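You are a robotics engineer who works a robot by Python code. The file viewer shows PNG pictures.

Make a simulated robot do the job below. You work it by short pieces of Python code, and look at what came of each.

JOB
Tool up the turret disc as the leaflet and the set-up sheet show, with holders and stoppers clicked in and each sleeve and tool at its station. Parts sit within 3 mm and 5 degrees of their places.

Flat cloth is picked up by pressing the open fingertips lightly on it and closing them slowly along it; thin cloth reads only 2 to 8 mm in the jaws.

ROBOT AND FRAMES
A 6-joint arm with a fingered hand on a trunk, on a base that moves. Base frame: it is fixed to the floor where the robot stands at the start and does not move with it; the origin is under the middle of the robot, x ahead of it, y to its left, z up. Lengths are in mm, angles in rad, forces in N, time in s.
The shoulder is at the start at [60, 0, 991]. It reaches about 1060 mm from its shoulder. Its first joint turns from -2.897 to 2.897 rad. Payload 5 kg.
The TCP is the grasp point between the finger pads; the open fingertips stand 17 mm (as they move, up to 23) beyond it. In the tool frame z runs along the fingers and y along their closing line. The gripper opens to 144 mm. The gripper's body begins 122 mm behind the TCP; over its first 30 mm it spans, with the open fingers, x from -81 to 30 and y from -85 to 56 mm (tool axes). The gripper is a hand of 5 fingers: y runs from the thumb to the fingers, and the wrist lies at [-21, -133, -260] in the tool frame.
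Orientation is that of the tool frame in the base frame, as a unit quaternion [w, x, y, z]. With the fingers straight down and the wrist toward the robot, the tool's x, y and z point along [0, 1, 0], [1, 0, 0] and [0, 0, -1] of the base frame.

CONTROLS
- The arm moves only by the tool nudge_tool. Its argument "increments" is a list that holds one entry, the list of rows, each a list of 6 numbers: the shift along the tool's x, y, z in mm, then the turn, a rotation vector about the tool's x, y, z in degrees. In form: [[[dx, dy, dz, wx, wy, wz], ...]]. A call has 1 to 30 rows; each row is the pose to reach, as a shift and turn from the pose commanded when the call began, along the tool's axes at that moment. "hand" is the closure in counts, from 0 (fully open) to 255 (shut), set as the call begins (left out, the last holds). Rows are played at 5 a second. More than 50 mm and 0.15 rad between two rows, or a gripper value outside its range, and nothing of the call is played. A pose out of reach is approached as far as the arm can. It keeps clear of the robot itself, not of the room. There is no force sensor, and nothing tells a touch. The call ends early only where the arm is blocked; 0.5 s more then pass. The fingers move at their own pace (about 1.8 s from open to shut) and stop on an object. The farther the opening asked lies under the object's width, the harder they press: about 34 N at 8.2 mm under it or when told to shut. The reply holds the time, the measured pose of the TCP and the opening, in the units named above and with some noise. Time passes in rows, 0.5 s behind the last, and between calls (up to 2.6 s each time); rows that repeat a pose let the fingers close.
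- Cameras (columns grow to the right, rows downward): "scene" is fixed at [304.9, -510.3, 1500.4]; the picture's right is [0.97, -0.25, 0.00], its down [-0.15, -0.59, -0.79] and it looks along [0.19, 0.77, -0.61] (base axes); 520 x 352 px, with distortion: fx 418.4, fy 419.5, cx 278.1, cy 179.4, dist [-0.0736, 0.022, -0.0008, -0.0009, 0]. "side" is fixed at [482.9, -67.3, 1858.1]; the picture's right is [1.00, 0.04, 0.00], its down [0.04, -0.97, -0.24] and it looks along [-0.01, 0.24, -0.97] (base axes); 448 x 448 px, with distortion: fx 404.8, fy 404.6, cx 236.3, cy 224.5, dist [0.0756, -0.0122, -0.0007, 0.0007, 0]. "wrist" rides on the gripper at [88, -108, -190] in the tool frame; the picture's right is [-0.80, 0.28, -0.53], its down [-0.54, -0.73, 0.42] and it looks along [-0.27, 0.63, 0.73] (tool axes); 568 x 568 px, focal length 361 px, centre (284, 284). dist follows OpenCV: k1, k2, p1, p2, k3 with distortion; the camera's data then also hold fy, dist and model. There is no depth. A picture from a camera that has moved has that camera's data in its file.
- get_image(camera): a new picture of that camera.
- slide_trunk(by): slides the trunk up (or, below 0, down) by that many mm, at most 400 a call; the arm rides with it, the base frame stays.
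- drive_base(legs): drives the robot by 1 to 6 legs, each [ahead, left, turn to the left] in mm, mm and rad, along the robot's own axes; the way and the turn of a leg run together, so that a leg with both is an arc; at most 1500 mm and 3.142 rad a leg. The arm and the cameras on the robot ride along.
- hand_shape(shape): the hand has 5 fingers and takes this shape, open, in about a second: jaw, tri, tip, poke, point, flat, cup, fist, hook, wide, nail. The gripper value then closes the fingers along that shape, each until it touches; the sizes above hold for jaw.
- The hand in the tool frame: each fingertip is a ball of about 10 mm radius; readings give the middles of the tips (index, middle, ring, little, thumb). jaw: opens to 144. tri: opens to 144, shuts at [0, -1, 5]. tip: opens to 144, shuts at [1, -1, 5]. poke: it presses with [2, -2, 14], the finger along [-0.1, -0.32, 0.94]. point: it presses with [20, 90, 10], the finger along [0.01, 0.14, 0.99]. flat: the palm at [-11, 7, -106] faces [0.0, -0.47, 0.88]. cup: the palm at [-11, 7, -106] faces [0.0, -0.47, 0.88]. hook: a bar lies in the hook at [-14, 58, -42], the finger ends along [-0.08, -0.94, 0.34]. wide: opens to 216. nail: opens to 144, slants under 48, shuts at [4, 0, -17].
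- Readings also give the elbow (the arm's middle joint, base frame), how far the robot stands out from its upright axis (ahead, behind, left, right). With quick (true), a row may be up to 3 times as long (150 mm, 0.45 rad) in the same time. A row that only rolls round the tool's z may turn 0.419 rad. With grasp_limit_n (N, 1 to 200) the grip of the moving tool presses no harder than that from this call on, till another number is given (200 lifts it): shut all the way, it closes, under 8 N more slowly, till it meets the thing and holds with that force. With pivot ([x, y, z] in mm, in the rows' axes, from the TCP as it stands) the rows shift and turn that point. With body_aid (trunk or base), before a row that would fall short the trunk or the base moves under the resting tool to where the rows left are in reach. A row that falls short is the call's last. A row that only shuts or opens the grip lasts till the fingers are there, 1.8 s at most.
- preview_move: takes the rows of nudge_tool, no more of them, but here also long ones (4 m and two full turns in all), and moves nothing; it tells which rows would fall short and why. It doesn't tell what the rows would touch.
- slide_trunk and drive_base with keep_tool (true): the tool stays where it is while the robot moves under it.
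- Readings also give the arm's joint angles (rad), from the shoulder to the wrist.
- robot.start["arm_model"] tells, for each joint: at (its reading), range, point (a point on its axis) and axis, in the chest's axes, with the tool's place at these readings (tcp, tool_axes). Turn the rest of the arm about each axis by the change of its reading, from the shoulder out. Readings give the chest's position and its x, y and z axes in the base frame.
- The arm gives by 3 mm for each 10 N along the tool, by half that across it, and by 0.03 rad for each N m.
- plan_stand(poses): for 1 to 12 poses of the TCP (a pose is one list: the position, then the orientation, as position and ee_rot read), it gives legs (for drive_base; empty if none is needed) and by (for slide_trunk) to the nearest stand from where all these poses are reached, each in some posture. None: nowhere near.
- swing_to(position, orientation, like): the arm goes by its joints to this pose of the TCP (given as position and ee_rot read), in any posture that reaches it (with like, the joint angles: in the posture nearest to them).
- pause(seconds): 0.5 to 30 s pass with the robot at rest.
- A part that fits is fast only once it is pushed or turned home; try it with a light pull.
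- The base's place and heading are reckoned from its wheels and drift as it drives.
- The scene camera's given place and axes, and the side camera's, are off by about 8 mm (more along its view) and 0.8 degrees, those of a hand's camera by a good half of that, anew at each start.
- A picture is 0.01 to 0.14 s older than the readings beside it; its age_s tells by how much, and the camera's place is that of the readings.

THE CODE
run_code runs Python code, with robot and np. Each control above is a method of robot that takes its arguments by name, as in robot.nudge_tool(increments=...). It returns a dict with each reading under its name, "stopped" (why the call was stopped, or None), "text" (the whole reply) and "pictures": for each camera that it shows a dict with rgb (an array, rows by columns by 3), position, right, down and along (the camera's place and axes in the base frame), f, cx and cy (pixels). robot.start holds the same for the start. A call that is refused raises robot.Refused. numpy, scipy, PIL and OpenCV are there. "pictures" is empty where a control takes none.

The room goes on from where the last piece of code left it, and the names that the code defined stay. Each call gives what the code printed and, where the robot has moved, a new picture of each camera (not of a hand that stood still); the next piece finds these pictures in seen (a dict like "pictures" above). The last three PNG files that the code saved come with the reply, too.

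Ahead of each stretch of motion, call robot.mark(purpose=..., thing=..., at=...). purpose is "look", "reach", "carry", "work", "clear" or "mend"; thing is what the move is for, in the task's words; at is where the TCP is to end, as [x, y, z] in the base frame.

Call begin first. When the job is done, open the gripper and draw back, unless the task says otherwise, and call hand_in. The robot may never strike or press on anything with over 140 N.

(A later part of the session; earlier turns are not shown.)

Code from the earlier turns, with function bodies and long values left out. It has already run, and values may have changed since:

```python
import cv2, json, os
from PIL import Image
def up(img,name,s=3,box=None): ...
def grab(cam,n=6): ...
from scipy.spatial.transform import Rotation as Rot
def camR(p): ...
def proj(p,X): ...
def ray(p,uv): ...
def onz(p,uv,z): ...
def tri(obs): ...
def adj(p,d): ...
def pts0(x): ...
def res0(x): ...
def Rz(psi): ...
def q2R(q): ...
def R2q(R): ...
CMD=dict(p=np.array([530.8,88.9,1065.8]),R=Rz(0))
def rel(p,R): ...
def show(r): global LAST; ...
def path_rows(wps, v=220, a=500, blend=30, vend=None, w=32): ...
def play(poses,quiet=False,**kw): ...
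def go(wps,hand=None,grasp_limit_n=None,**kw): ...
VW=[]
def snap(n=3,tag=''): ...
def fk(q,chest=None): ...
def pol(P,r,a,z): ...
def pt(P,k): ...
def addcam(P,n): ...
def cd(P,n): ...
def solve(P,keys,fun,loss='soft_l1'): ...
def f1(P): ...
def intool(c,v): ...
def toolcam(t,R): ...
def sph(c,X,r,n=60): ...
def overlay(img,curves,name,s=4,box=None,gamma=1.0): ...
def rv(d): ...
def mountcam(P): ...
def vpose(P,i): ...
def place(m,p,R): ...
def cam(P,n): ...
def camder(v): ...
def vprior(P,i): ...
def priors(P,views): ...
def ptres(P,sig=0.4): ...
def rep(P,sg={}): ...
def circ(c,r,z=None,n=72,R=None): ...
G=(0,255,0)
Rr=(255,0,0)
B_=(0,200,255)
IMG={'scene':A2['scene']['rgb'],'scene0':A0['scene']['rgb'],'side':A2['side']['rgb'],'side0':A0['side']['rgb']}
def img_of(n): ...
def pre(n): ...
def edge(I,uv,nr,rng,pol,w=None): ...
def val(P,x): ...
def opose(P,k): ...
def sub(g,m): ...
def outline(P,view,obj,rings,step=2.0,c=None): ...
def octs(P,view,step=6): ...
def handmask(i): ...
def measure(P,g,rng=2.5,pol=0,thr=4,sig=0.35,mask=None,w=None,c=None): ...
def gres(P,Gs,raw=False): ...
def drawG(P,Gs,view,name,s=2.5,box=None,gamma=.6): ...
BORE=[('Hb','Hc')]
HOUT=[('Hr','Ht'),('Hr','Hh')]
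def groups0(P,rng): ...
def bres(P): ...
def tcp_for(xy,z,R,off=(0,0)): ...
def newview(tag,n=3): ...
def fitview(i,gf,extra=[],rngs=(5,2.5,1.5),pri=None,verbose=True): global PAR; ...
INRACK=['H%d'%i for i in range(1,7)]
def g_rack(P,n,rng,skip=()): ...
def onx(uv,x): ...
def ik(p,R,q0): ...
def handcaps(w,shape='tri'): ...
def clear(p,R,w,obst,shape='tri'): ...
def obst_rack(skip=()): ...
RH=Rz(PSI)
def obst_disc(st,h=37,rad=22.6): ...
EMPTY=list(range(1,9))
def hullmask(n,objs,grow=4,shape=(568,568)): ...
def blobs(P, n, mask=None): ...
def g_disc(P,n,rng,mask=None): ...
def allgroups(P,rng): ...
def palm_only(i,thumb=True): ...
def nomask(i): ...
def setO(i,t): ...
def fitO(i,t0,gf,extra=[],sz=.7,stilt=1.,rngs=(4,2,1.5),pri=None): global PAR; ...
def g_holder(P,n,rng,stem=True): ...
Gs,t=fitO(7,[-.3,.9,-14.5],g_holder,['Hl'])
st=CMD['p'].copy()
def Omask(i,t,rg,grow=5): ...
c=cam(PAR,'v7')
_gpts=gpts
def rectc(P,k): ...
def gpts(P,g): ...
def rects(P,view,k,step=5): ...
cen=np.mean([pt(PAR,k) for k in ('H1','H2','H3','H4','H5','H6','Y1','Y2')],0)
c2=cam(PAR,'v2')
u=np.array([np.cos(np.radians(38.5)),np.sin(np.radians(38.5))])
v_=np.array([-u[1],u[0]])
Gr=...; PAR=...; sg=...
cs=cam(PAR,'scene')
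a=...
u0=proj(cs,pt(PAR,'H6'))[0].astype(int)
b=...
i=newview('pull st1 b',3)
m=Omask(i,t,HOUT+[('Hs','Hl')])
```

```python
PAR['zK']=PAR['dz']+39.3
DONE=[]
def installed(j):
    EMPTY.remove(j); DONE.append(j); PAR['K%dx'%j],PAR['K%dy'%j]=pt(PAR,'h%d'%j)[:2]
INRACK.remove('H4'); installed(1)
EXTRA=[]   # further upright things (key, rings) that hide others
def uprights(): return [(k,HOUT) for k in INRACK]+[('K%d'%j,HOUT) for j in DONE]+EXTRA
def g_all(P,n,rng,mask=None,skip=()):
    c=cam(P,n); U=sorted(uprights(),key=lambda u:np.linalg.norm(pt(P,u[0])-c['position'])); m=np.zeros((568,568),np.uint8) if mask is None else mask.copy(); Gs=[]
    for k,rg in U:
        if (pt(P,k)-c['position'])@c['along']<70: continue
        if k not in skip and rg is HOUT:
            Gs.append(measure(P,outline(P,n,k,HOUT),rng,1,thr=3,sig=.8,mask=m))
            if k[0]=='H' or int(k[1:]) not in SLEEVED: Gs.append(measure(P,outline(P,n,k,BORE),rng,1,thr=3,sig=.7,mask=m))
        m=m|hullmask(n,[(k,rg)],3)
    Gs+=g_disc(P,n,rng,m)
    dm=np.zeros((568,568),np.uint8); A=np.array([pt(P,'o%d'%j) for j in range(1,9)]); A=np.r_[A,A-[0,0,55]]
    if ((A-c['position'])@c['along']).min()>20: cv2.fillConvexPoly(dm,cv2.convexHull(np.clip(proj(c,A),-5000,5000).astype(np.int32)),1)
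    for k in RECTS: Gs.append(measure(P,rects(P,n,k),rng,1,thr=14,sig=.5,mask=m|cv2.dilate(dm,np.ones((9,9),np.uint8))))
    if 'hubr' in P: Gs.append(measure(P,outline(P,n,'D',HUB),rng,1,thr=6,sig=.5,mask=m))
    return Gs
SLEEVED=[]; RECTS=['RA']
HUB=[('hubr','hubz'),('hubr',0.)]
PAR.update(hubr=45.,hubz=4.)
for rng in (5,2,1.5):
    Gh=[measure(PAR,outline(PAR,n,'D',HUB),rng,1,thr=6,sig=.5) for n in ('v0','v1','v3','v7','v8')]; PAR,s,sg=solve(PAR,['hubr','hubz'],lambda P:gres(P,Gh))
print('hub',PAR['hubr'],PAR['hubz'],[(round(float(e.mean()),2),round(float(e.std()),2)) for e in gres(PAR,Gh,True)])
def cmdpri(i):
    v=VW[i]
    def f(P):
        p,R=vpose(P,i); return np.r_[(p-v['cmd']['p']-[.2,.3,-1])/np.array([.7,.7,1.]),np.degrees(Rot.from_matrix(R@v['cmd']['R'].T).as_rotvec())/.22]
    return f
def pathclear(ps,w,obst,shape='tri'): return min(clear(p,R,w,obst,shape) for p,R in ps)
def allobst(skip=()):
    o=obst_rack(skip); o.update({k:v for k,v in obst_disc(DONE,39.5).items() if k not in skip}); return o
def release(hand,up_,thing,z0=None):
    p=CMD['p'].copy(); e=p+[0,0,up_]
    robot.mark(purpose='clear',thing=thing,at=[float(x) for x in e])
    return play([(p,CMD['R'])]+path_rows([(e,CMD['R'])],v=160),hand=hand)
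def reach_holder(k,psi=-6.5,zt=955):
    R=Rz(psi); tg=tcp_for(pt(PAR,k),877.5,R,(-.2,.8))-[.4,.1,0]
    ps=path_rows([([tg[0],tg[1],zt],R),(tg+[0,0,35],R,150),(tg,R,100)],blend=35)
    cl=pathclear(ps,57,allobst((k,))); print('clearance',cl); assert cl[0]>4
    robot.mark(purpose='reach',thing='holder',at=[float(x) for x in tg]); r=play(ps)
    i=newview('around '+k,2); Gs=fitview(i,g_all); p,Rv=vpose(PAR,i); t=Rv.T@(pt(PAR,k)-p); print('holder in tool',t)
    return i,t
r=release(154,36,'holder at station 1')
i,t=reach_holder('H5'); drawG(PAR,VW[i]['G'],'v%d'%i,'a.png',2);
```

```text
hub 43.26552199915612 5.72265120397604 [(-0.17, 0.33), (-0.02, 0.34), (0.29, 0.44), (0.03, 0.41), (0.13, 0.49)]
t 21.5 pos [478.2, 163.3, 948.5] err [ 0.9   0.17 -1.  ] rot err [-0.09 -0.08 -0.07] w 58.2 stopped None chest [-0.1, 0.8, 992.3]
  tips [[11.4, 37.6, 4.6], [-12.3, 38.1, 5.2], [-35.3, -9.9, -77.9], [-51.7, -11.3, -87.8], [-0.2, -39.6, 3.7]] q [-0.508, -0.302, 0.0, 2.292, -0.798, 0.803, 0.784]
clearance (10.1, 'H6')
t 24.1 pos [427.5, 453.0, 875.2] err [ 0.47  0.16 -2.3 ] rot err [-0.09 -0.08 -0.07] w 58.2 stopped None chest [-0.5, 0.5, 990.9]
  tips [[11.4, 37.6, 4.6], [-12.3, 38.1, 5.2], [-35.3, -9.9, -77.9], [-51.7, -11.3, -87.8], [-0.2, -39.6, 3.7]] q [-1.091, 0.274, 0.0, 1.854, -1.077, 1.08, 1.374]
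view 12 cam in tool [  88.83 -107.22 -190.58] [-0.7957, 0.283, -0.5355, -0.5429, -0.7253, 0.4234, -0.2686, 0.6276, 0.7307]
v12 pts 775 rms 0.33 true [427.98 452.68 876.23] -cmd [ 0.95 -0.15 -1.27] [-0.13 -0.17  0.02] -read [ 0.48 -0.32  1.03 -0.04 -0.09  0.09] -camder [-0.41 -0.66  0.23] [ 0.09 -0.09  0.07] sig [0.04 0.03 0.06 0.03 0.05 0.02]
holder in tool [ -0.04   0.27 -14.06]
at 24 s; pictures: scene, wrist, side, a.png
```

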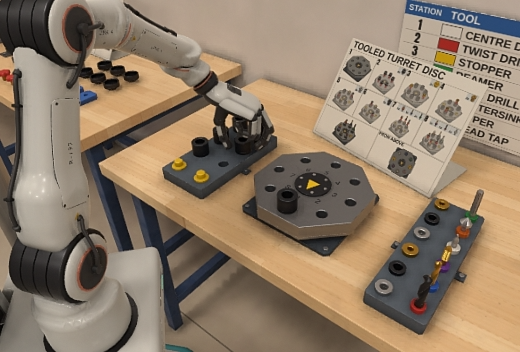

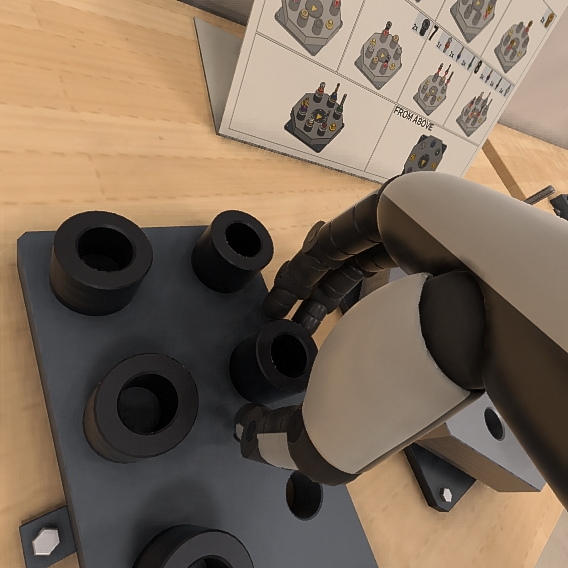

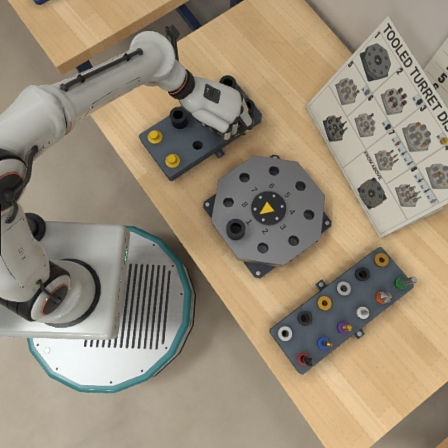

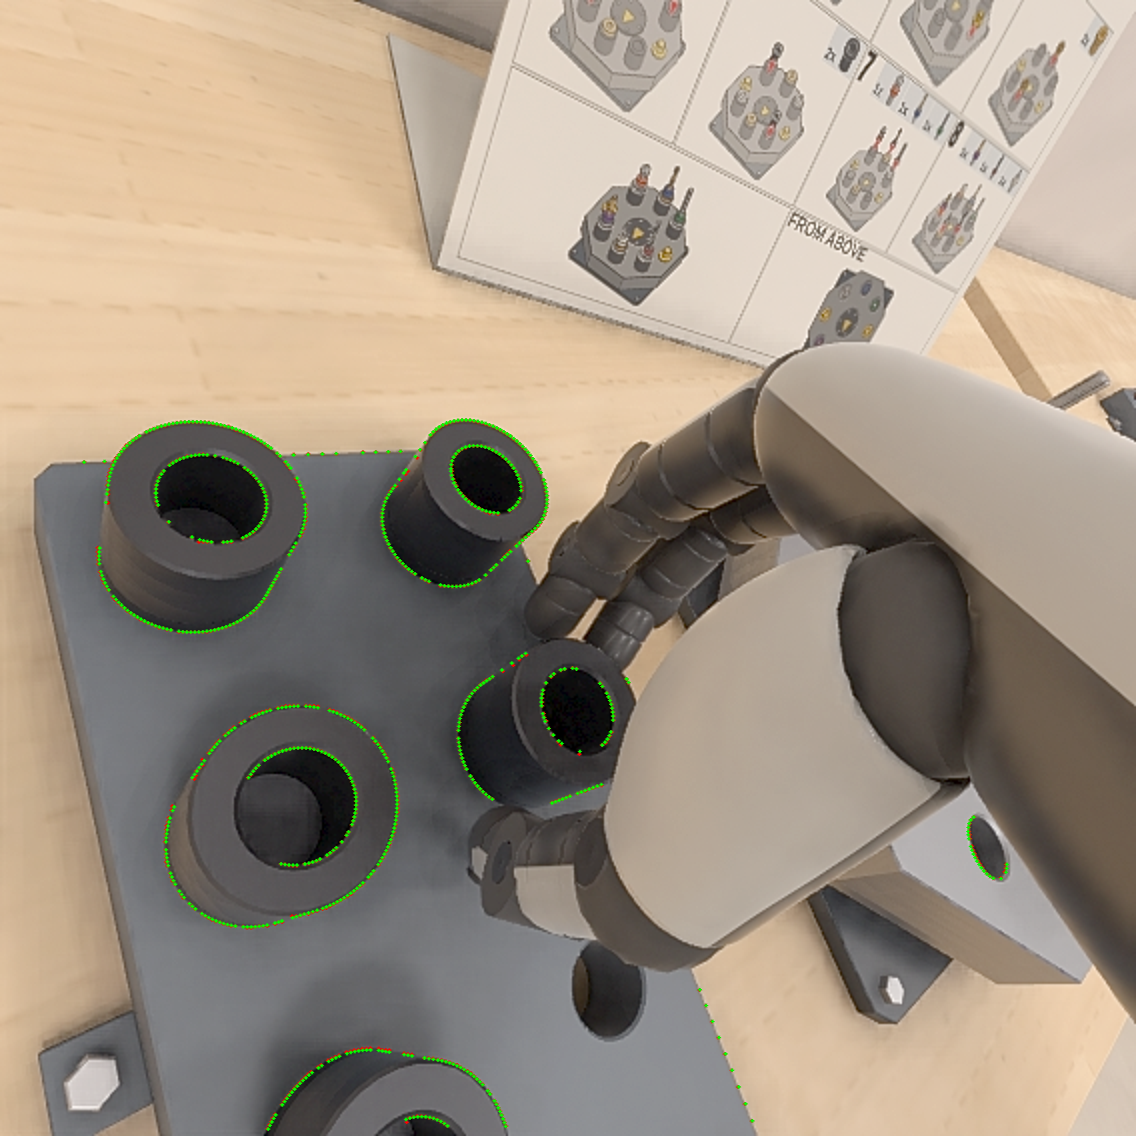

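```python
def dense(ps,n=4):
    out=[];prev=(CMD['p'],CMD['R'])
    for p,R in ps:
        for t in np.linspace(0,1,n+1)[1:]: out.append((prev[0]+(p-prev[0])*t,rv(t*np.degrees(Rot.from_matrix(R@prev[1].T).as_rotvec()))@prev[1]))
        prev=(p,R)
    return out
def loadclear(ps,cyl,obst):
    best=(999,'')
    for p,R in dense(ps):
        for rad,dz_ in cyl:
            for nm,(x,y,r_,zt) in obst.items():
                dr=np.hypot(p[0]-x,p[1]-y)-r_-rad; dz=p[2]-dz_-zt; d=np.hypot(dr,dz) if dr>0 and dz>0 else max(dr,dz)
                if d<best[0]: best=(round(float(d),1),nm)
    return best
def discobst(): return dict(disc=(PAR['dx'],PAR['dy'],148,PAR['dz']),hub=(PAR['dx'],PAR['dy'],44,888.5))
def carry_holder(k,j,psi,t,zt=962):
    r=play([(CMD['p'],CMD['R'])],hand=200); assert 36<r['gripper_width']<44
    INRACK.remove(k); R=Rz(psi); t=np.array([-.2,.8,t[2]]); st=tcp_for(pt(PAR,'h%d'%j),PAR['dz']+9+67+t[2]+.5,R,t[:2])-[.2,.3,0]
    a=CMD['p']; ps=path_rows([([a[0],a[1],zt],CMD['R'],140),([st[0],st[1],zt],R),(st,R,110)],blend=32)
    o=allobst(); c1=pathclear(ps,42,o); o.update(discobst()); c2=loadclear(ps,[(12.5,67+t[2]),(22.7,39+t[2])],o); print('clearance',c1,c2); assert c1[0]>4 and c2[0]>5
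    robot.mark(purpose='carry',thing='holder to station %d'%j,at=[float(st[0]),float(st[1]),907.]); play(ps)
    i=newview('hover st%d'%j,3); m=Omask(i,t,HOUT+[('Hs','Hl')])
    Gs=fitview(i,lambda P,n,rng:g_all(P,n,rng,m),pri=cmdpri(i)); Go,t=fitO(i,t,g_holder)
    c,Ro=opose(PAR,'O'); d=c+Ro@[0,0,PAR['Hl']]-pt(PAR,'h%d'%j); print('stem end - hole',d)
    drawG(PAR,Gs+Go,'v%d'%i,'a.png',2); return t,d
t,d=carry_holder('H5',2,8,t)
```

```text
t 25.4 pos [427.6, 452.7, 875.0] err [ 0.57 -0.14 -2.5 ] rot err [-0.09 -0.08 -0.07] w 37.1 stopped None chest [-0.5, 0.4, 990.9]
  tips [[12.9, 27.2, 4.6], [-12.0, 28.7, 5.5], [-35.4, -9.0, -86.0], [-51.9, -9.7, -96.1], [1.1, -30.3, 3.5]] q [-1.091, 0.274, 0.0, 1.855, -1.077, 1.079, 1.377]
clearance (11.3, 'H6') (9.5, 'disc')
t 28.5 pos [546.4, 124.3, 943.7] err [ 0.48 -0.29 -0.07] rot err [-0.01  0.16 -0.13] w 37.6 stopped None chest [0.3, 0.6, 990.7]
  tips [[12.1, 28.1, 5.4], [-12.0, 28.7, 5.5], [-34.5, -6.0, -93.1], [-51.8, -6.3, -101.1], [-0.4, -30.3, 4.6]] q [-0.232, -0.168, 0.0, 2.185, -0.26, 0.562, 0.037]
view 13 cam in tool [  88.99 -108.07 -188.78] [-0.7965, 0.2837, -0.5339, -0.543, -0.7241, 0.4253, -0.266, 0.6286, 0.7308]
v13 pts 616 rms 0.24 true [545.88 125.11 943.22] -cmd [-0.04  0.51 -0.55] [ 0.11  0.11 -0.02] -read [-0.52  0.81 -0.48  0.12 -0.06  0.11] -camder [-0.63 -0.41  0.64] [0.11 0.   0.01] sig [0.05 0.05 0.12 0.04 0.03 0.02]
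O [547.2  125.   957.22] tilt [0.63 0.47] in tool [ -0.25   1.27 -14.  ] axis in tool [ -0.57   0.29 -57.3 ] pts [50, 38, 13] rms 0.27 sig [0.38 0.22 0.54 0.34 0.37] {}
stem end - hole [-0.28  0.92 10.03]
at 29 s; pictures: scene, wrist, side, a.png
```

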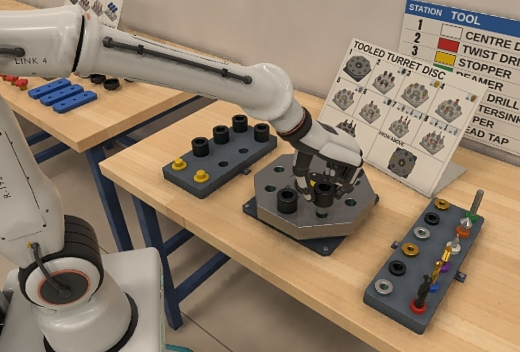

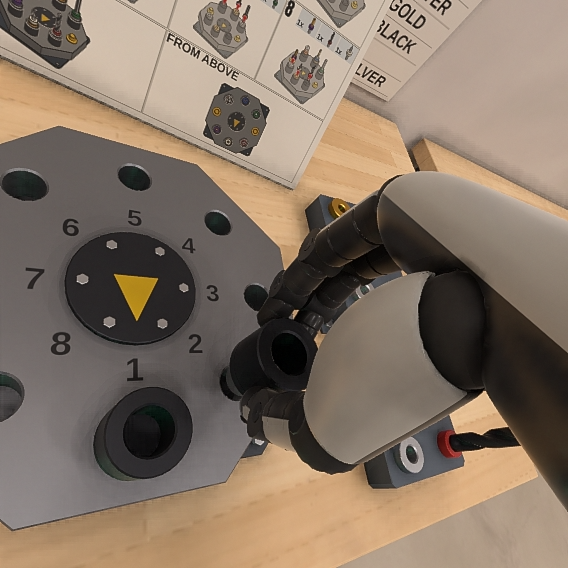

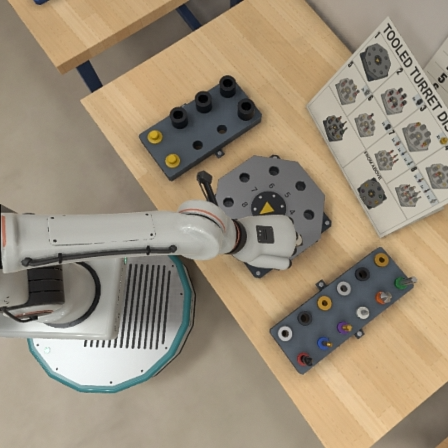

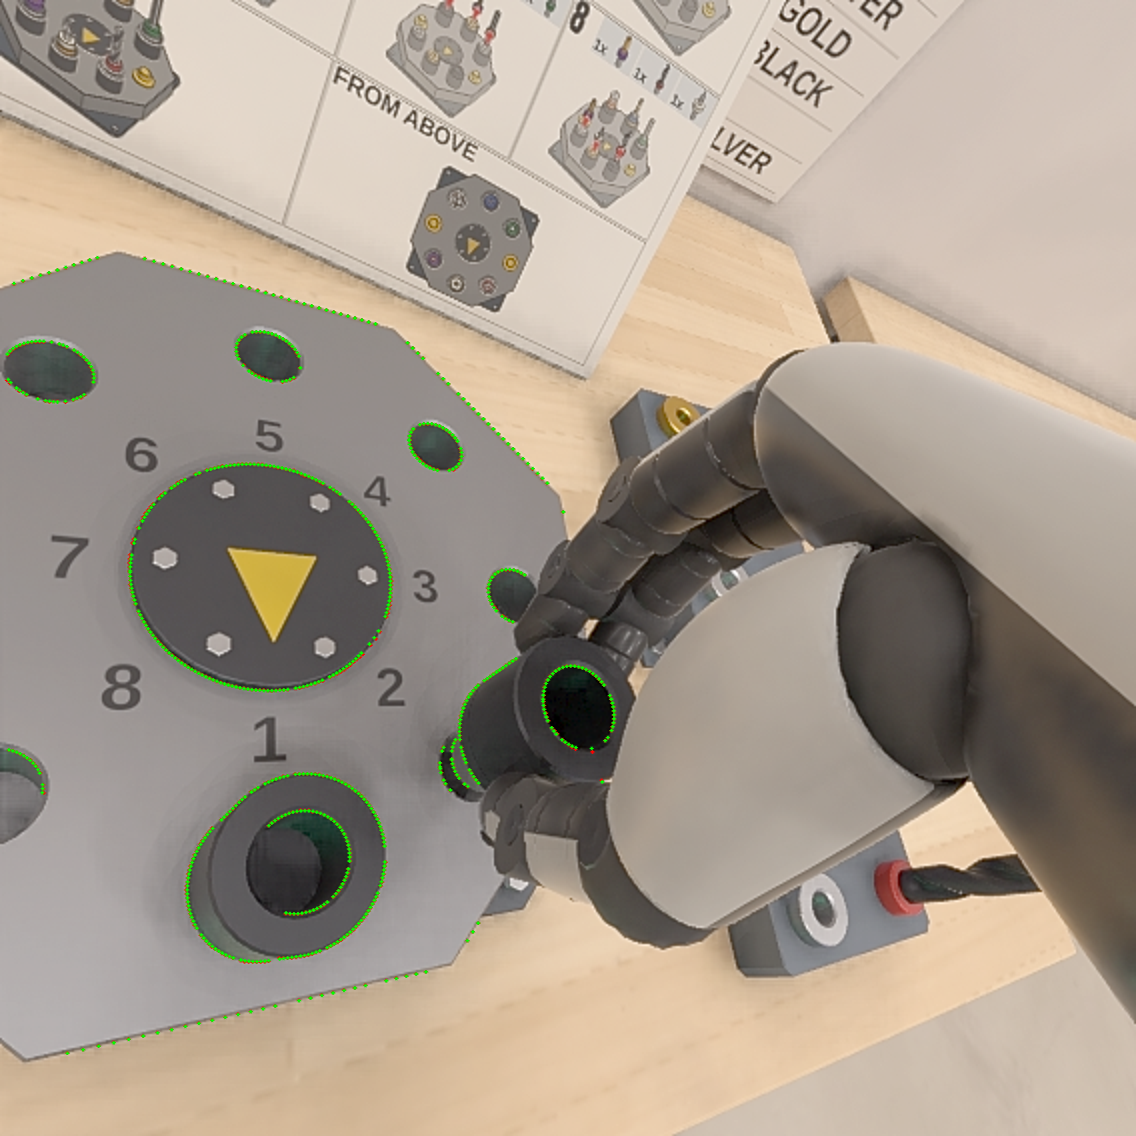

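```python
def seat_holder(j,t,d):
    R=CMD['R']; p=CMD['p']-[d[0],d[1],0]; zs=CMD['p'][2]-(PAR['Oz']-PAR['zK'])   # command at which it just sits
    r=go([(p-[0,0,5],R),([p[0],p[1],zs+6],R)],v=60,blend=2); assert r['position'][2]-CMD['p'][2]<2.5,'blocked'
    robot.mark(purpose='work',thing='click holder in at station %d'%j,at=[float(p[0]),float(p[1]),float(zs)])
    r=play([(np.array([p[0],p[1],zs+dz_]),R) for dz_ in (0,-5,-9,-10,-4,3,6)])
    i=newview('pull st%d'%j,2); m=Omask(i,t,HOUT+[('Hs','Hl')]); Gs=fitview(i,lambda P,n,rng:g_all(P,n,rng,m)); p_,R_=vpose(PAR,i)
    held=CMD['p'][2]-p_[2]; print('zs',zs,'held back by',held); return held
h=seat_holder(2,t,d)
if h>3.5:
    installed(2); release(154,36,'holder at station 2'); i,t=reach_holder('H6')
```

```text
t 29.7 pos [546.8, 123.2, 912.1] err [ 0.61 -0.47 -1.09] rot err [-0.01  0.16 -0.05] w 37.4 stopped None chest [0.2, 0.6, 990.6]
  tips [[12.1, 28.1, 5.4], [-12.0, 28.7, 5.5], [-34.5, -6.0, -93.1], [-51.8, -6.3, -101.1], [1.5, -29.6, 3.8]] q [-0.229, -0.131, 0.0, 2.232, -0.253, 0.464, 0.08]
t 31.5 pos [546.6, 124.5, 907.4] err [ 0.41  0.83 -5.79] rot err [-0.1   0.24 -0.13] w 36.8 stopped None chest [0.6, 0.9, 990.4]
  tips [[12.1, 28.1, 5.4], [-13.3, 27.4, 5.0], [-34.5, -6.0, -93.1], [-51.8, -6.3, -101.1], [1.5, -29.6, 3.8]] q [-0.23, -0.126, 0.0, 2.238, -0.258, 0.454, 0.093]
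view 14 cam in tool [  88.67 -107.87 -189.93] [-0.7967, 0.285, -0.5329, -0.5429, -0.7248, 0.424, -0.2654, 0.6272, 0.7323]
v14 pts 636 rms 0.29 true [545.99 124.61 907.28] -cmd [-0.2   0.94 -5.91] [-0.    0.19 -0.02] -read [-0.61  0.11 -0.12  0.1  -0.05  0.11] -camder [-0.58 -0.9   0.12] [ 0.07 -0.11 -0.  ] sig [0.04 0.03 0.1  0.03 0.03 0.02]
zs 907.1888492424104 held back by 5.90519415327617
t 33.5 pos [546.9, 123.4, 949.9] err [ 0.71 -0.27  0.71] rot err [-0.09  0.08 -0.13] w 57.8 stopped None chest [0.1, 0.5, 990.6]
  tips [[12.8, 38.7, 5.7], [-13.4, 39.0, 5.9], [-34.7, -9.8, -78.9], [-52.6, -10.9, -88.6], [0.1, -39.1, 4.5]] q [-0.229, -0.173, 0.0, 2.176, -0.26, 0.574, 0.026]
clearance (13.0, 'st1')
t 36.9 pos [491.1, 501.8, 875.9] err [ 1.39 -0.95 -1.6 ] rot err [-0.15  0.17  0.01] w 57.8 stopped None chest [1.1, 1.2, 991.1]
  tips [[12.8, 38.7, 5.7], [-13.4, 39.0, 5.9], [-34.7, -9.8, -78.9], [-52.1, -12.1, -88.3], [0.1, -39.1, 4.5]] q [-1.033, 0.464, 0.0, 1.578, -1.038, 1.11, 1.243]
view 15 cam in tool [  89.02 -108.41 -189.28] [-0.7954, 0.2854, -0.5347, -0.5438, -0.7256, 0.4216, -0.2677, 0.6261, 0.7323]
v15 pts 447 rms 0.46 true [490.24 502.73 875.83] -cmd [ 0.53 -0.03 -1.67] [-0.2   0.09  0.16] -read [-0.86  0.93 -0.07 -0.05 -0.08  0.14] -camder [-0.23  0.06  0.72] [ 0.05 -0.23  0.05] sig [0.04 0.05 0.12 0.03 0.07 0.02]
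holder in tool [ -0.14   0.64 -14.46]
at 37 s; pictures: scene, wrist, side
```

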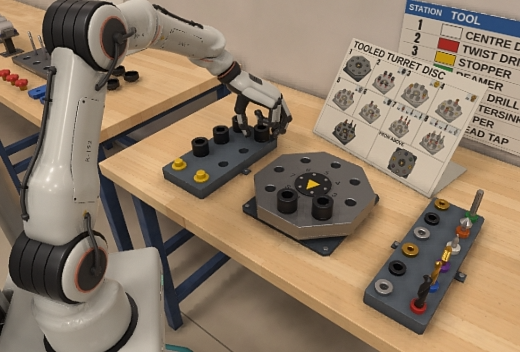

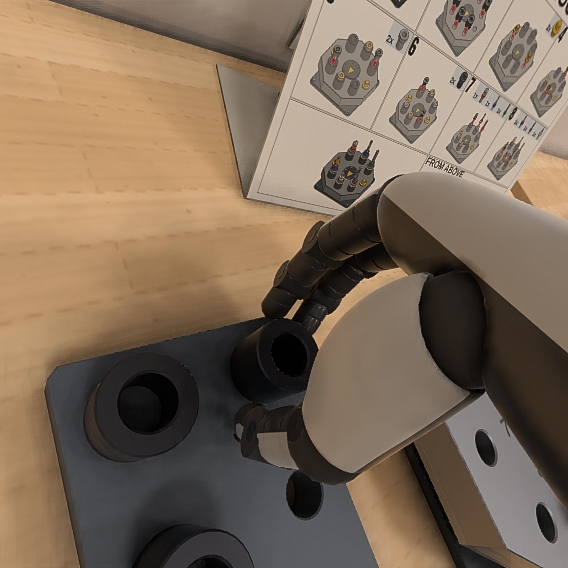

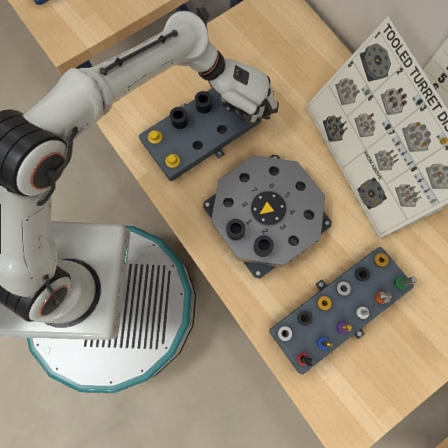

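```python
t,d=carry_holder('H6',4,-6.5,t)
```

```text
t 38.2 pos [490.6, 501.8, 875.6] err [ 0.89 -0.95 -1.9 ] rot err [-0.15  0.17  0.01] w 38.8 stopped None chest [1.0, 1.3, 991.0]
  tips [[13.1, 29.5, 5.1], [-12.5, 29.0, 4.0], [-34.9, -8.7, -88.3], [-50.6, -8.9, -96.4], [0.3, -29.2, 3.9]] q [-1.033, 0.464, 0.0, 1.58, -1.04, 1.11, 1.244]
clearance (27.9, 'H3') (9.5, 'disc')
t 41.9 pos [659.1, 215.3, 943.7] err [0.21 0.58 0.33] rot err [-0.15  0.17  0.01] w 37.2 stopped None chest [1.4, 1.2, 991.0]
  tips [[11.8, 28.7, 5.7], [-12.5, 29.3, 5.1], [-36.2, -5.7, -93.1], [-52.4, -8.9, -99.9], [0.3, -29.2, 3.9]] q [-0.422, 0.22, 0.0, 1.745, -0.719, 0.78, 0.656]
view 16 cam in tool [  88.17 -107.92 -189.78] [-0.7962, 0.2867, -0.5328, -0.5436, -0.7255, 0.422, -0.2656, 0.6256, 0.7335]
v16 pts 242 rms 0.36 true [659.1  215.18 944.5 ] -cmd [0.21 0.45 1.12] [0.07 0.07 0.17] -read [-0.   -0.12  0.8   0.22 -0.1   0.15] -camder [ 0.27 -0.59  1.38] [ 0.2  -0.29  0.01] sig [0.11 0.13 0.15 0.09 0.1  0.04]
O [660.73 214.67 958.92] tilt [0.33 0.25] in tool [ -0.3    1.66 -14.43] axis in tool [ -0.24   0.21 -57.3 ] pts [53, 36, 14] rms 0.24 sig [0.31 0.28 0.52 0.31 0.36] {}
stem end - hole [ 0.57  0.32 11.73]
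at 42 s; pictures: scene, wrist, side, a.png
```

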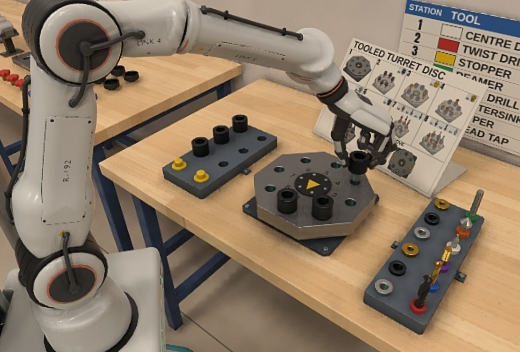

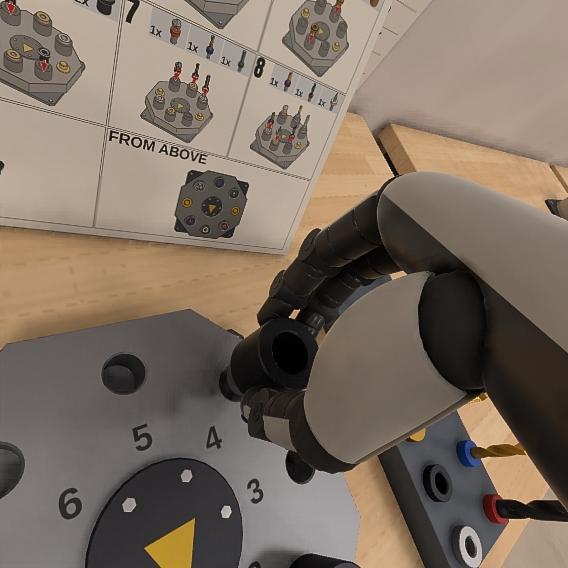

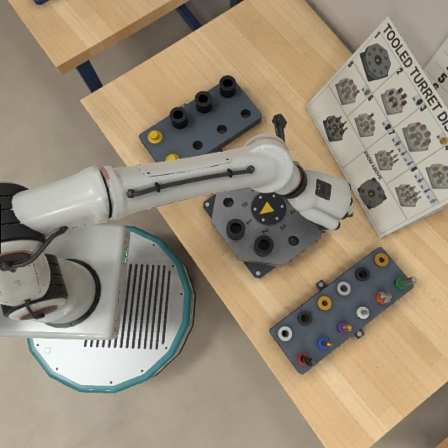

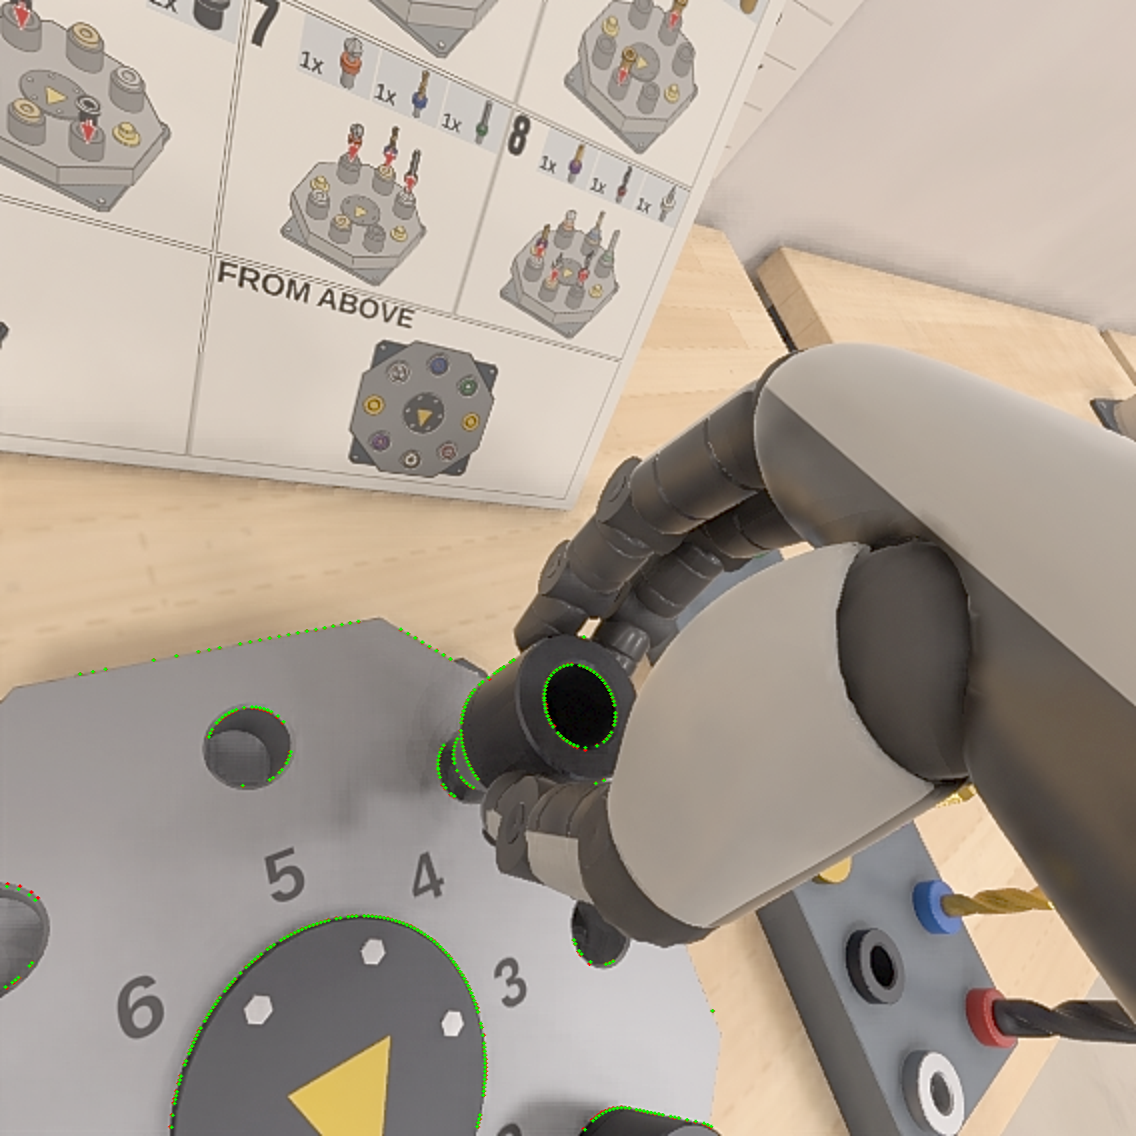

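```python
h=seat_holder(4,t,d)
if h>3.5:
    installed(4); release(154,36,'holder at station 4'); i,t=reach_holder('H3')
```

```text
t 43.1 pos [658.0, 213.3, 911.2] err [-0.32 -1.1   0.12] rot err [-0.15  0.17  0.01] w 37.9 stopped None chest [1.5, 1.3, 991.0]
  tips [[11.7, 27.7, 5.7], [-12.1, 28.9, 5.4], [-36.2, -5.7, -93.1], [-52.4, -8.9, -99.9], [0.2, -29.9, 4.3]] q [-0.421, 0.246, 0.0, 1.798, -0.75, 0.702, 0.745]
t 44.9 pos [658.5, 214.8, 907.7] err [ 0.18  0.4  -3.38] rot err [-0.24  0.09  0.01] w 37.5 stopped None chest [1.0, 1.3, 990.2]
  tips [[11.7, 27.7, 5.7], [-12.9, 29.2, 4.7], [-36.2, -5.7, -93.1], [-52.4, -8.9, -99.9], [1.2, -29.8, 4.2]] q [-0.422, 0.248, 0.0, 1.805, -0.759, 0.691, 0.761]
view 17 cam in tool [  87.97 -108.04 -189.25] [-0.7967, 0.2843, -0.5333, -0.5424, -0.7257, 0.4234, -0.2666, 0.6265, 0.7324]
v17 pts 272 rms 0.38 true [657.76 214.57 907.08] -cmd [-0.56  0.17 -4.  ] [ 0.19  0.03 -0.02] -read [-0.74 -0.23 -0.62  0.42 -0.06 -0.03] -camder [-0.5  -0.32  0.29] [ 0.41 -0.15 -0.08] sig [0.05 0.07 0.13 0.1  0.09 0.03]
zs 905.0841213166668 held back by 4.0019287548311695
t 46.9 pos [658.1, 213.6, 947.6] err [-0.22 -0.8   0.52] rot err [-0.16  0.01  0.01] w 57.3 stopped None chest [0.9, 0.9, 990.5]
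  tips [[12.2, 39.4, 6.6], [-11.9, 37.9, 5.0], [-35.8, -10.1, -78.3], [-51.3, -11.7, -87.6], [0.1, -40.0, 4.4]] q [-0.421, 0.211, 0.0, 1.752, -0.721, 0.777, 0.658]
clearance (11.5, 'st4')
t 50.1 pos [436.9, 568.0, 877.7] err [-0.39 -0.08  0.2 ] rot err [-0.16  0.01  0.01] w 57.3 stopped None chest [0.6, 2.2, 990.6]
  tips [[12.2, 39.4, 6.6], [-11.9, 37.9, 5.0], [-35.8, -10.1, -78.3], [-51.3, -11.7, -87.6], [0.1, -40.0, 4.4]] q [-1.162, 0.557, 0.0, 1.436, -1.066, 1.25, 1.264]
view 18 cam in tool [  88.8  -107.45 -189.37] [-0.7957, 0.2862, -0.5338, -0.544, -0.7253, 0.422, -0.2663, 0.6261, 0.7328]
v18 pts 251 rms 0.35 true [437.8  568.37 876.98] -cmd [ 0.51  0.28 -0.52] [-0.03  0.07  0.24] -read [ 0.9   0.37 -0.72  0.13  0.06  0.22] -camder [ 0.53 -0.47  0.11] [ 0.17 -0.1   0.08] sig [0.09 0.11 0.17 0.07 0.11 0.1 ]
holder in tool [ -0.41   0.7  -13.31]
at 50 s; pictures: scene, wrist, side
```

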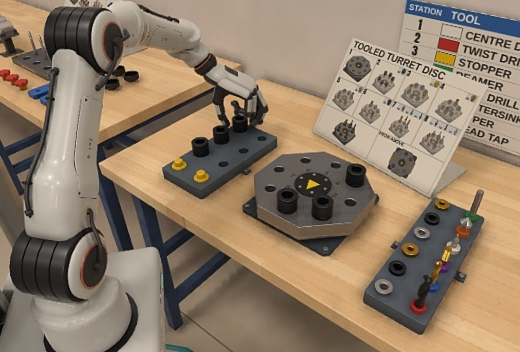

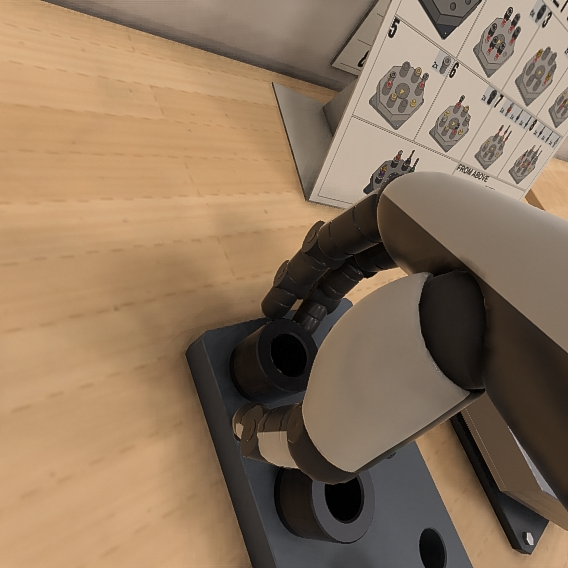

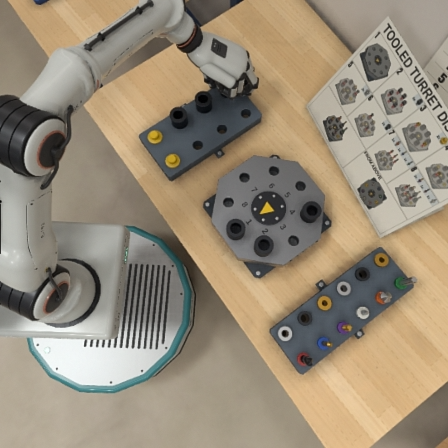

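```python
t,d=carry_holder('H3',5,-3,t)
```

```text
t 51.3 pos [436.9, 568.0, 878.0] err [-0.39 -0.08  0.5 ] rot err [-0.09 -0.08  0.01] w 37.5 stopped None chest [0.5, 2.2, 990.6]
  tips [[11.5, 28.5, 4.8], [-12.4, 29.6, 5.9], [-35.0, -9.1, -86.5], [-50.6, -8.9, -95.9], [-0.8, -28.8, 4.4]] q [-1.162, 0.555, 0.0, 1.438, -1.068, 1.25, 1.265]
clearance (25.1, 'H2') (9.5, 'disc')
t 54.4 pos [637.0, 290.0, 942.3] err [-0.3   0.24 -2.22] rot err [-0.07  0.41 -0.08] w 37.8 stopped None chest [1.3, 0.9, 989.8]
  tips [[11.5, 28.5, 4.8], [-12.5, 28.9, 5.2], [-35.3, -6.6, -93.3], [-52.6, -8.2, -100.4], [-0.8, -28.8, 4.4]] q [-0.555, 0.251, 0.0, 1.707, -0.768, 0.829, 0.731]
view 19 cam in tool [  87.86 -108.64 -191.68] [-0.7973, 0.2825, -0.5334, -0.5414, -0.7253, 0.4252, -0.2667, 0.6278, 0.7312]
v19 pts 206 rms 0.35 true [636.6  290.45 943.86] -cmd [-0.7   0.68 -0.66] [-0.1   0.31 -0.27] -read [-0.4   0.45  1.56 -0.03 -0.1  -0.19] -camder [ 0.11  0.45 -0.14] [-0.07 -0.06 -0.19] sig [0.15 0.1  0.22 0.08 0.12 0.04]
O [638.54 289.9  957.34] tilt [0.07 0.7 ] in tool [ -0.46   1.9  -13.49] axis in tool [ -0.15   0.4  -57.3 ] pts [52, 37, 15] rms 0.32 sig [0.33 0.28 0.54 0.33 0.35] {}
stem end - hole [-0.55  0.16 10.15]
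at 54 s; pictures: scene, wrist, side, a.png
```

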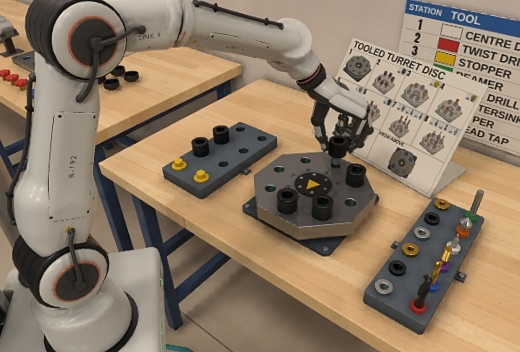

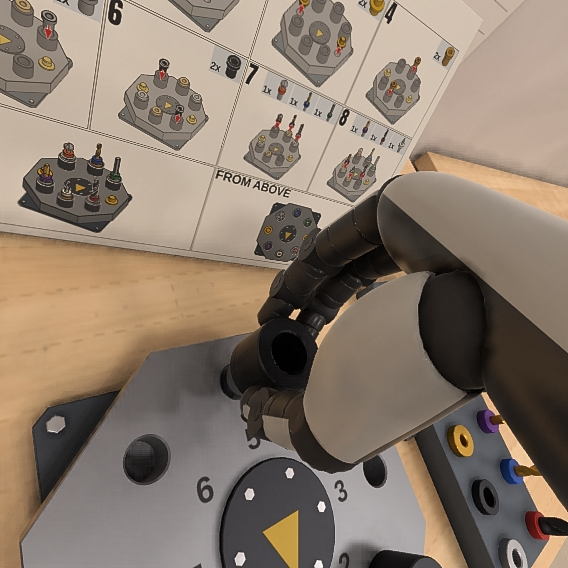

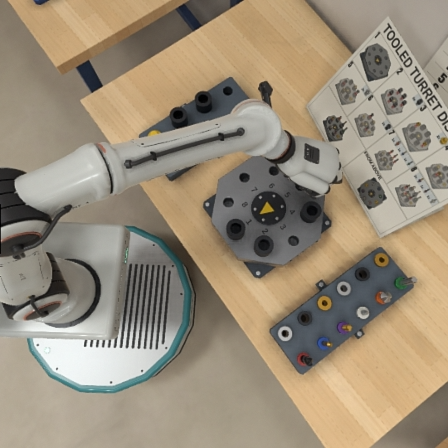

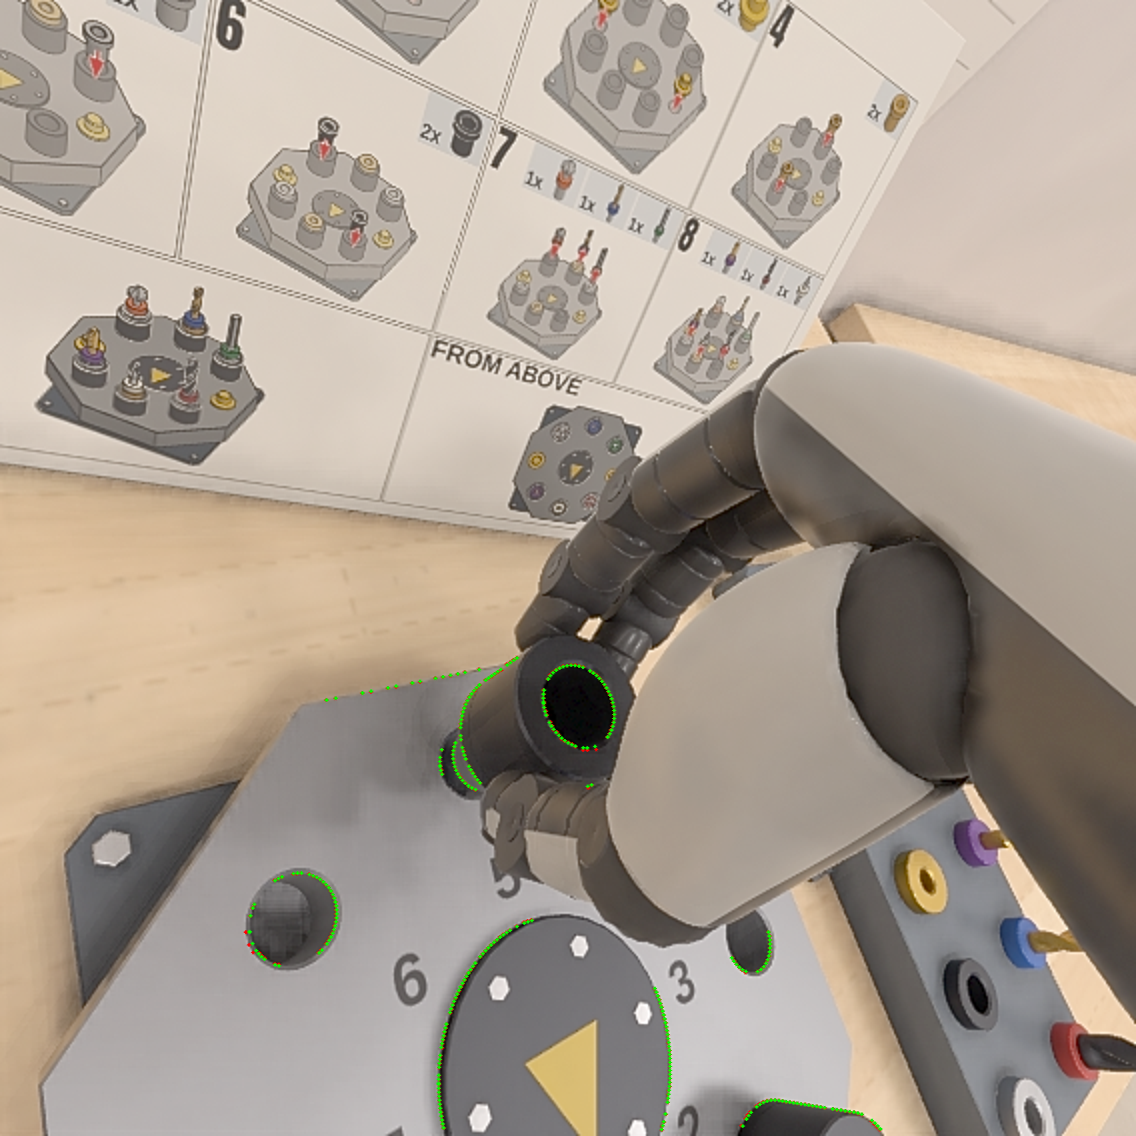

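```python
h=seat_holder(5,t,d)
if h>3.5:
    installed(5); release(154,36,'holder at station 5'); i,t=reach_holder('H2',0)
```

```text
t 55.6 pos [637.1, 290.0, 911.4] err [-0.75  0.39 -2.42] rot err [-0.15  0.49 -0.16] w 38.1 stopped None chest [1.1, 0.9, 989.8]
  tips [[11.5, 28.1, 5.4], [-12.5, 28.9, 5.2], [-35.3, -6.6, -93.3], [-52.6, -8.2, -100.4], [-0.8, -28.8, 4.4]] q [-0.555, 0.283, 0.0, 1.742, -0.791, 0.764, 0.801]
t 57.1 pos [636.4, 289.9, 908.8] err [-1.45  0.29 -5.02] rot err [-0.15  0.49 -0.24] w 38.1 stopped None chest [1.6, 1.4, 989.4]
  tips [[11.5, 28.1, 5.4], [-13.0, 27.9, 5.6], [-35.3, -6.6, -93.3], [-52.6, -8.2, -100.4], [0.1, -29.0, 3.9]] q [-0.555, 0.284, 0.0, 1.751, -0.798, 0.756, 0.815]
view 20 cam in tool [  88.82 -108.41 -188.97] [-0.7959, 0.2853, -0.5341, -0.5434, -0.7256, 0.4222, -0.2671, 0.6262, 0.7325]
v20 pts 201 rms 0.47 true [637.63 290.33 907.73] -cmd [-0.22  0.73 -6.09] [-0.27  0.5  -0.51] -read [ 1.23  0.43 -1.07 -0.12  0.01 -0.27] -camder [ 1.9  -0.35  0.08] [-0.06 -0.12 -0.36] sig [0.1  0.1  0.21 0.07 0.12 0.04]
zs 907.8199633423146 held back by 6.093668495141401
t 59.3 pos [637.7, 289.7, 949.2] err [-0.15  0.09 -0.62] rot err [-0.07  0.25  0.  ] w 58.0 stopped None chest [1.1, 0.8, 989.8]
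  tips [[12.8, 38.4, 4.6], [-12.7, 39.2, 4.7], [-35.1, -10.3, -77.6], [-50.8, -12.2, -88.0], [0.5, -39.6, 3.6]] q [-0.553, 0.25, 0.0, 1.695, -0.766, 0.841, 0.716]
clearance (14.0, 'st5')
t 62.2 pos [373.4, 517.5, 877.0] err [-1.38 -0.65 -0.5 ] rot err [-0.24 -0.08 -0.16] w 58.1 stopped None chest [0.6, 1.7, 991.8]
  tips [[12.8, 38.4, 4.6], [-12.7, 39.2, 4.7], [-35.1, -10.3, -77.6], [-50.8, -12.2, -88.0], [0.5, -39.6, 3.6]] q [-1.222, 0.337, 0.0, 1.763, -1.072, 1.121, 1.354]
view 21 cam in tool [  90.29 -106.79 -190.14] [-0.7978, 0.2828, -0.5325, -0.5406, -0.7266, 0.424, -0.267, 0.6261, 0.7326]
v21 pts 279 rms 0.27 true [374.51 518.14 877.62] -cmd [-0.27 -0.01  0.12] [-0.12 -0.04 -0.08] -read [1.11 0.64 0.62 0.12 0.04 0.09] -camder [ 0.23 -1.72  0.72] [ 0.06 -0.04  0.14] sig [0.06 0.09 0.11 0.05 0.07 0.07]
holder in tool [ -0.12   1.48 -12.67]
at 62 s; pictures: scene, wrist, side
```

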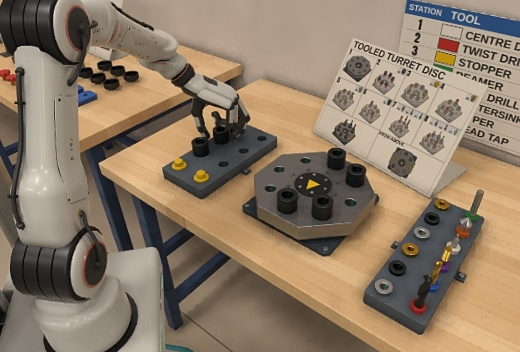

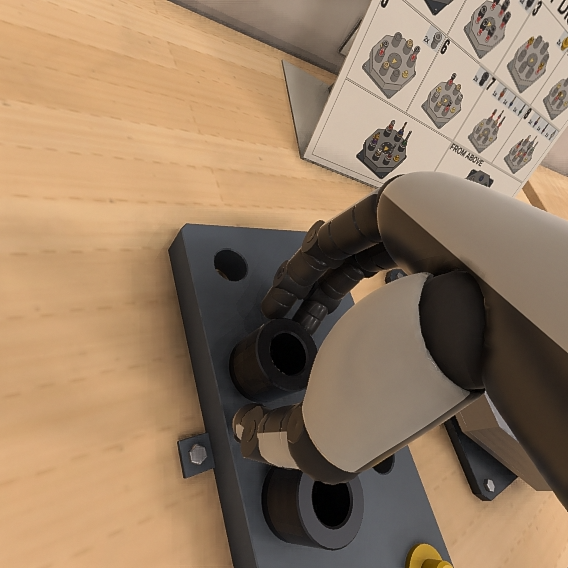

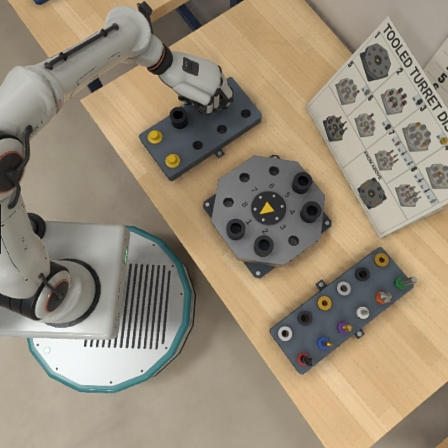

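```python
t,d=carry_holder('H2',6,22,t)
print(clear(CMD['p']-[0,0,40],CMD['R'],58,allobst()))
```

```text
t 63.5 pos [373.7, 517.9, 877.0] err [-1.08 -0.25 -0.5 ] rot err [-0.24 -0.08 -0.16] w 38.9 stopped None chest [0.4, 1.6, 991.8]
  tips [[11.1, 29.0, 5.0], [-13.5, 29.1, 5.0], [-35.1, -8.6, -88.1], [-51.0, -10.1, -95.8], [0.1, -27.8, 3.9]] q [-1.222, 0.337, 0.0, 1.761, -1.073, 1.121, 1.353]
clearance (20.9, 'H1') (9.5, 'disc')
t 66.3 pos [569.4, 327.5, 944.7] err [ 0.48  0.26 -0.47] rot err [0.1  0.35 0.02] w 38.2 stopped None chest [1.4, 2.0, 990.3]
  tips [[11.2, 30.0, 4.2], [-12.9, 30.3, 5.0], [-34.7, -6.2, -92.7], [-52.1, -7.8, -99.3], [0.1, -27.8, 3.9]] q [-0.576, 0.112, 0.0, 1.88, -0.382, 0.609, 0.194]
view 22 cam in tool [  88.75 -108.18 -189.52] [-0.7953, 0.2851, -0.535, -0.5443, -0.7243, 0.4231, -0.2669, 0.6277, 0.7313]
v22 pts 200 rms 0.42 true [569.17 327.41 944.97] -cmd [ 0.25  0.16 -0.2 ] [-0.02  0.13 -0.02] -read [-0.23 -0.09  0.27 -0.11 -0.22 -0.03] -camder [ 0.07 -0.7   0.64] [-0.01 -0.2  -0.18] sig [0.14 0.13 0.29 0.09 0.1  0.04]
O [571.02 328.4  957.58] tilt [-0.37  0.23] in tool [  0.23   2.06 -12.61] axis in tool [  0.29   0.22 -57.3 ] pts [50, 34, 11] rms 0.33 sig [0.39 0.17 0.54 0.4  0.34] {}
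stem end - hole [ 0.82  0.31 10.38]
(15.1, 'st5')
at 66 s; pictures: scene, wrist, side, a.png
```

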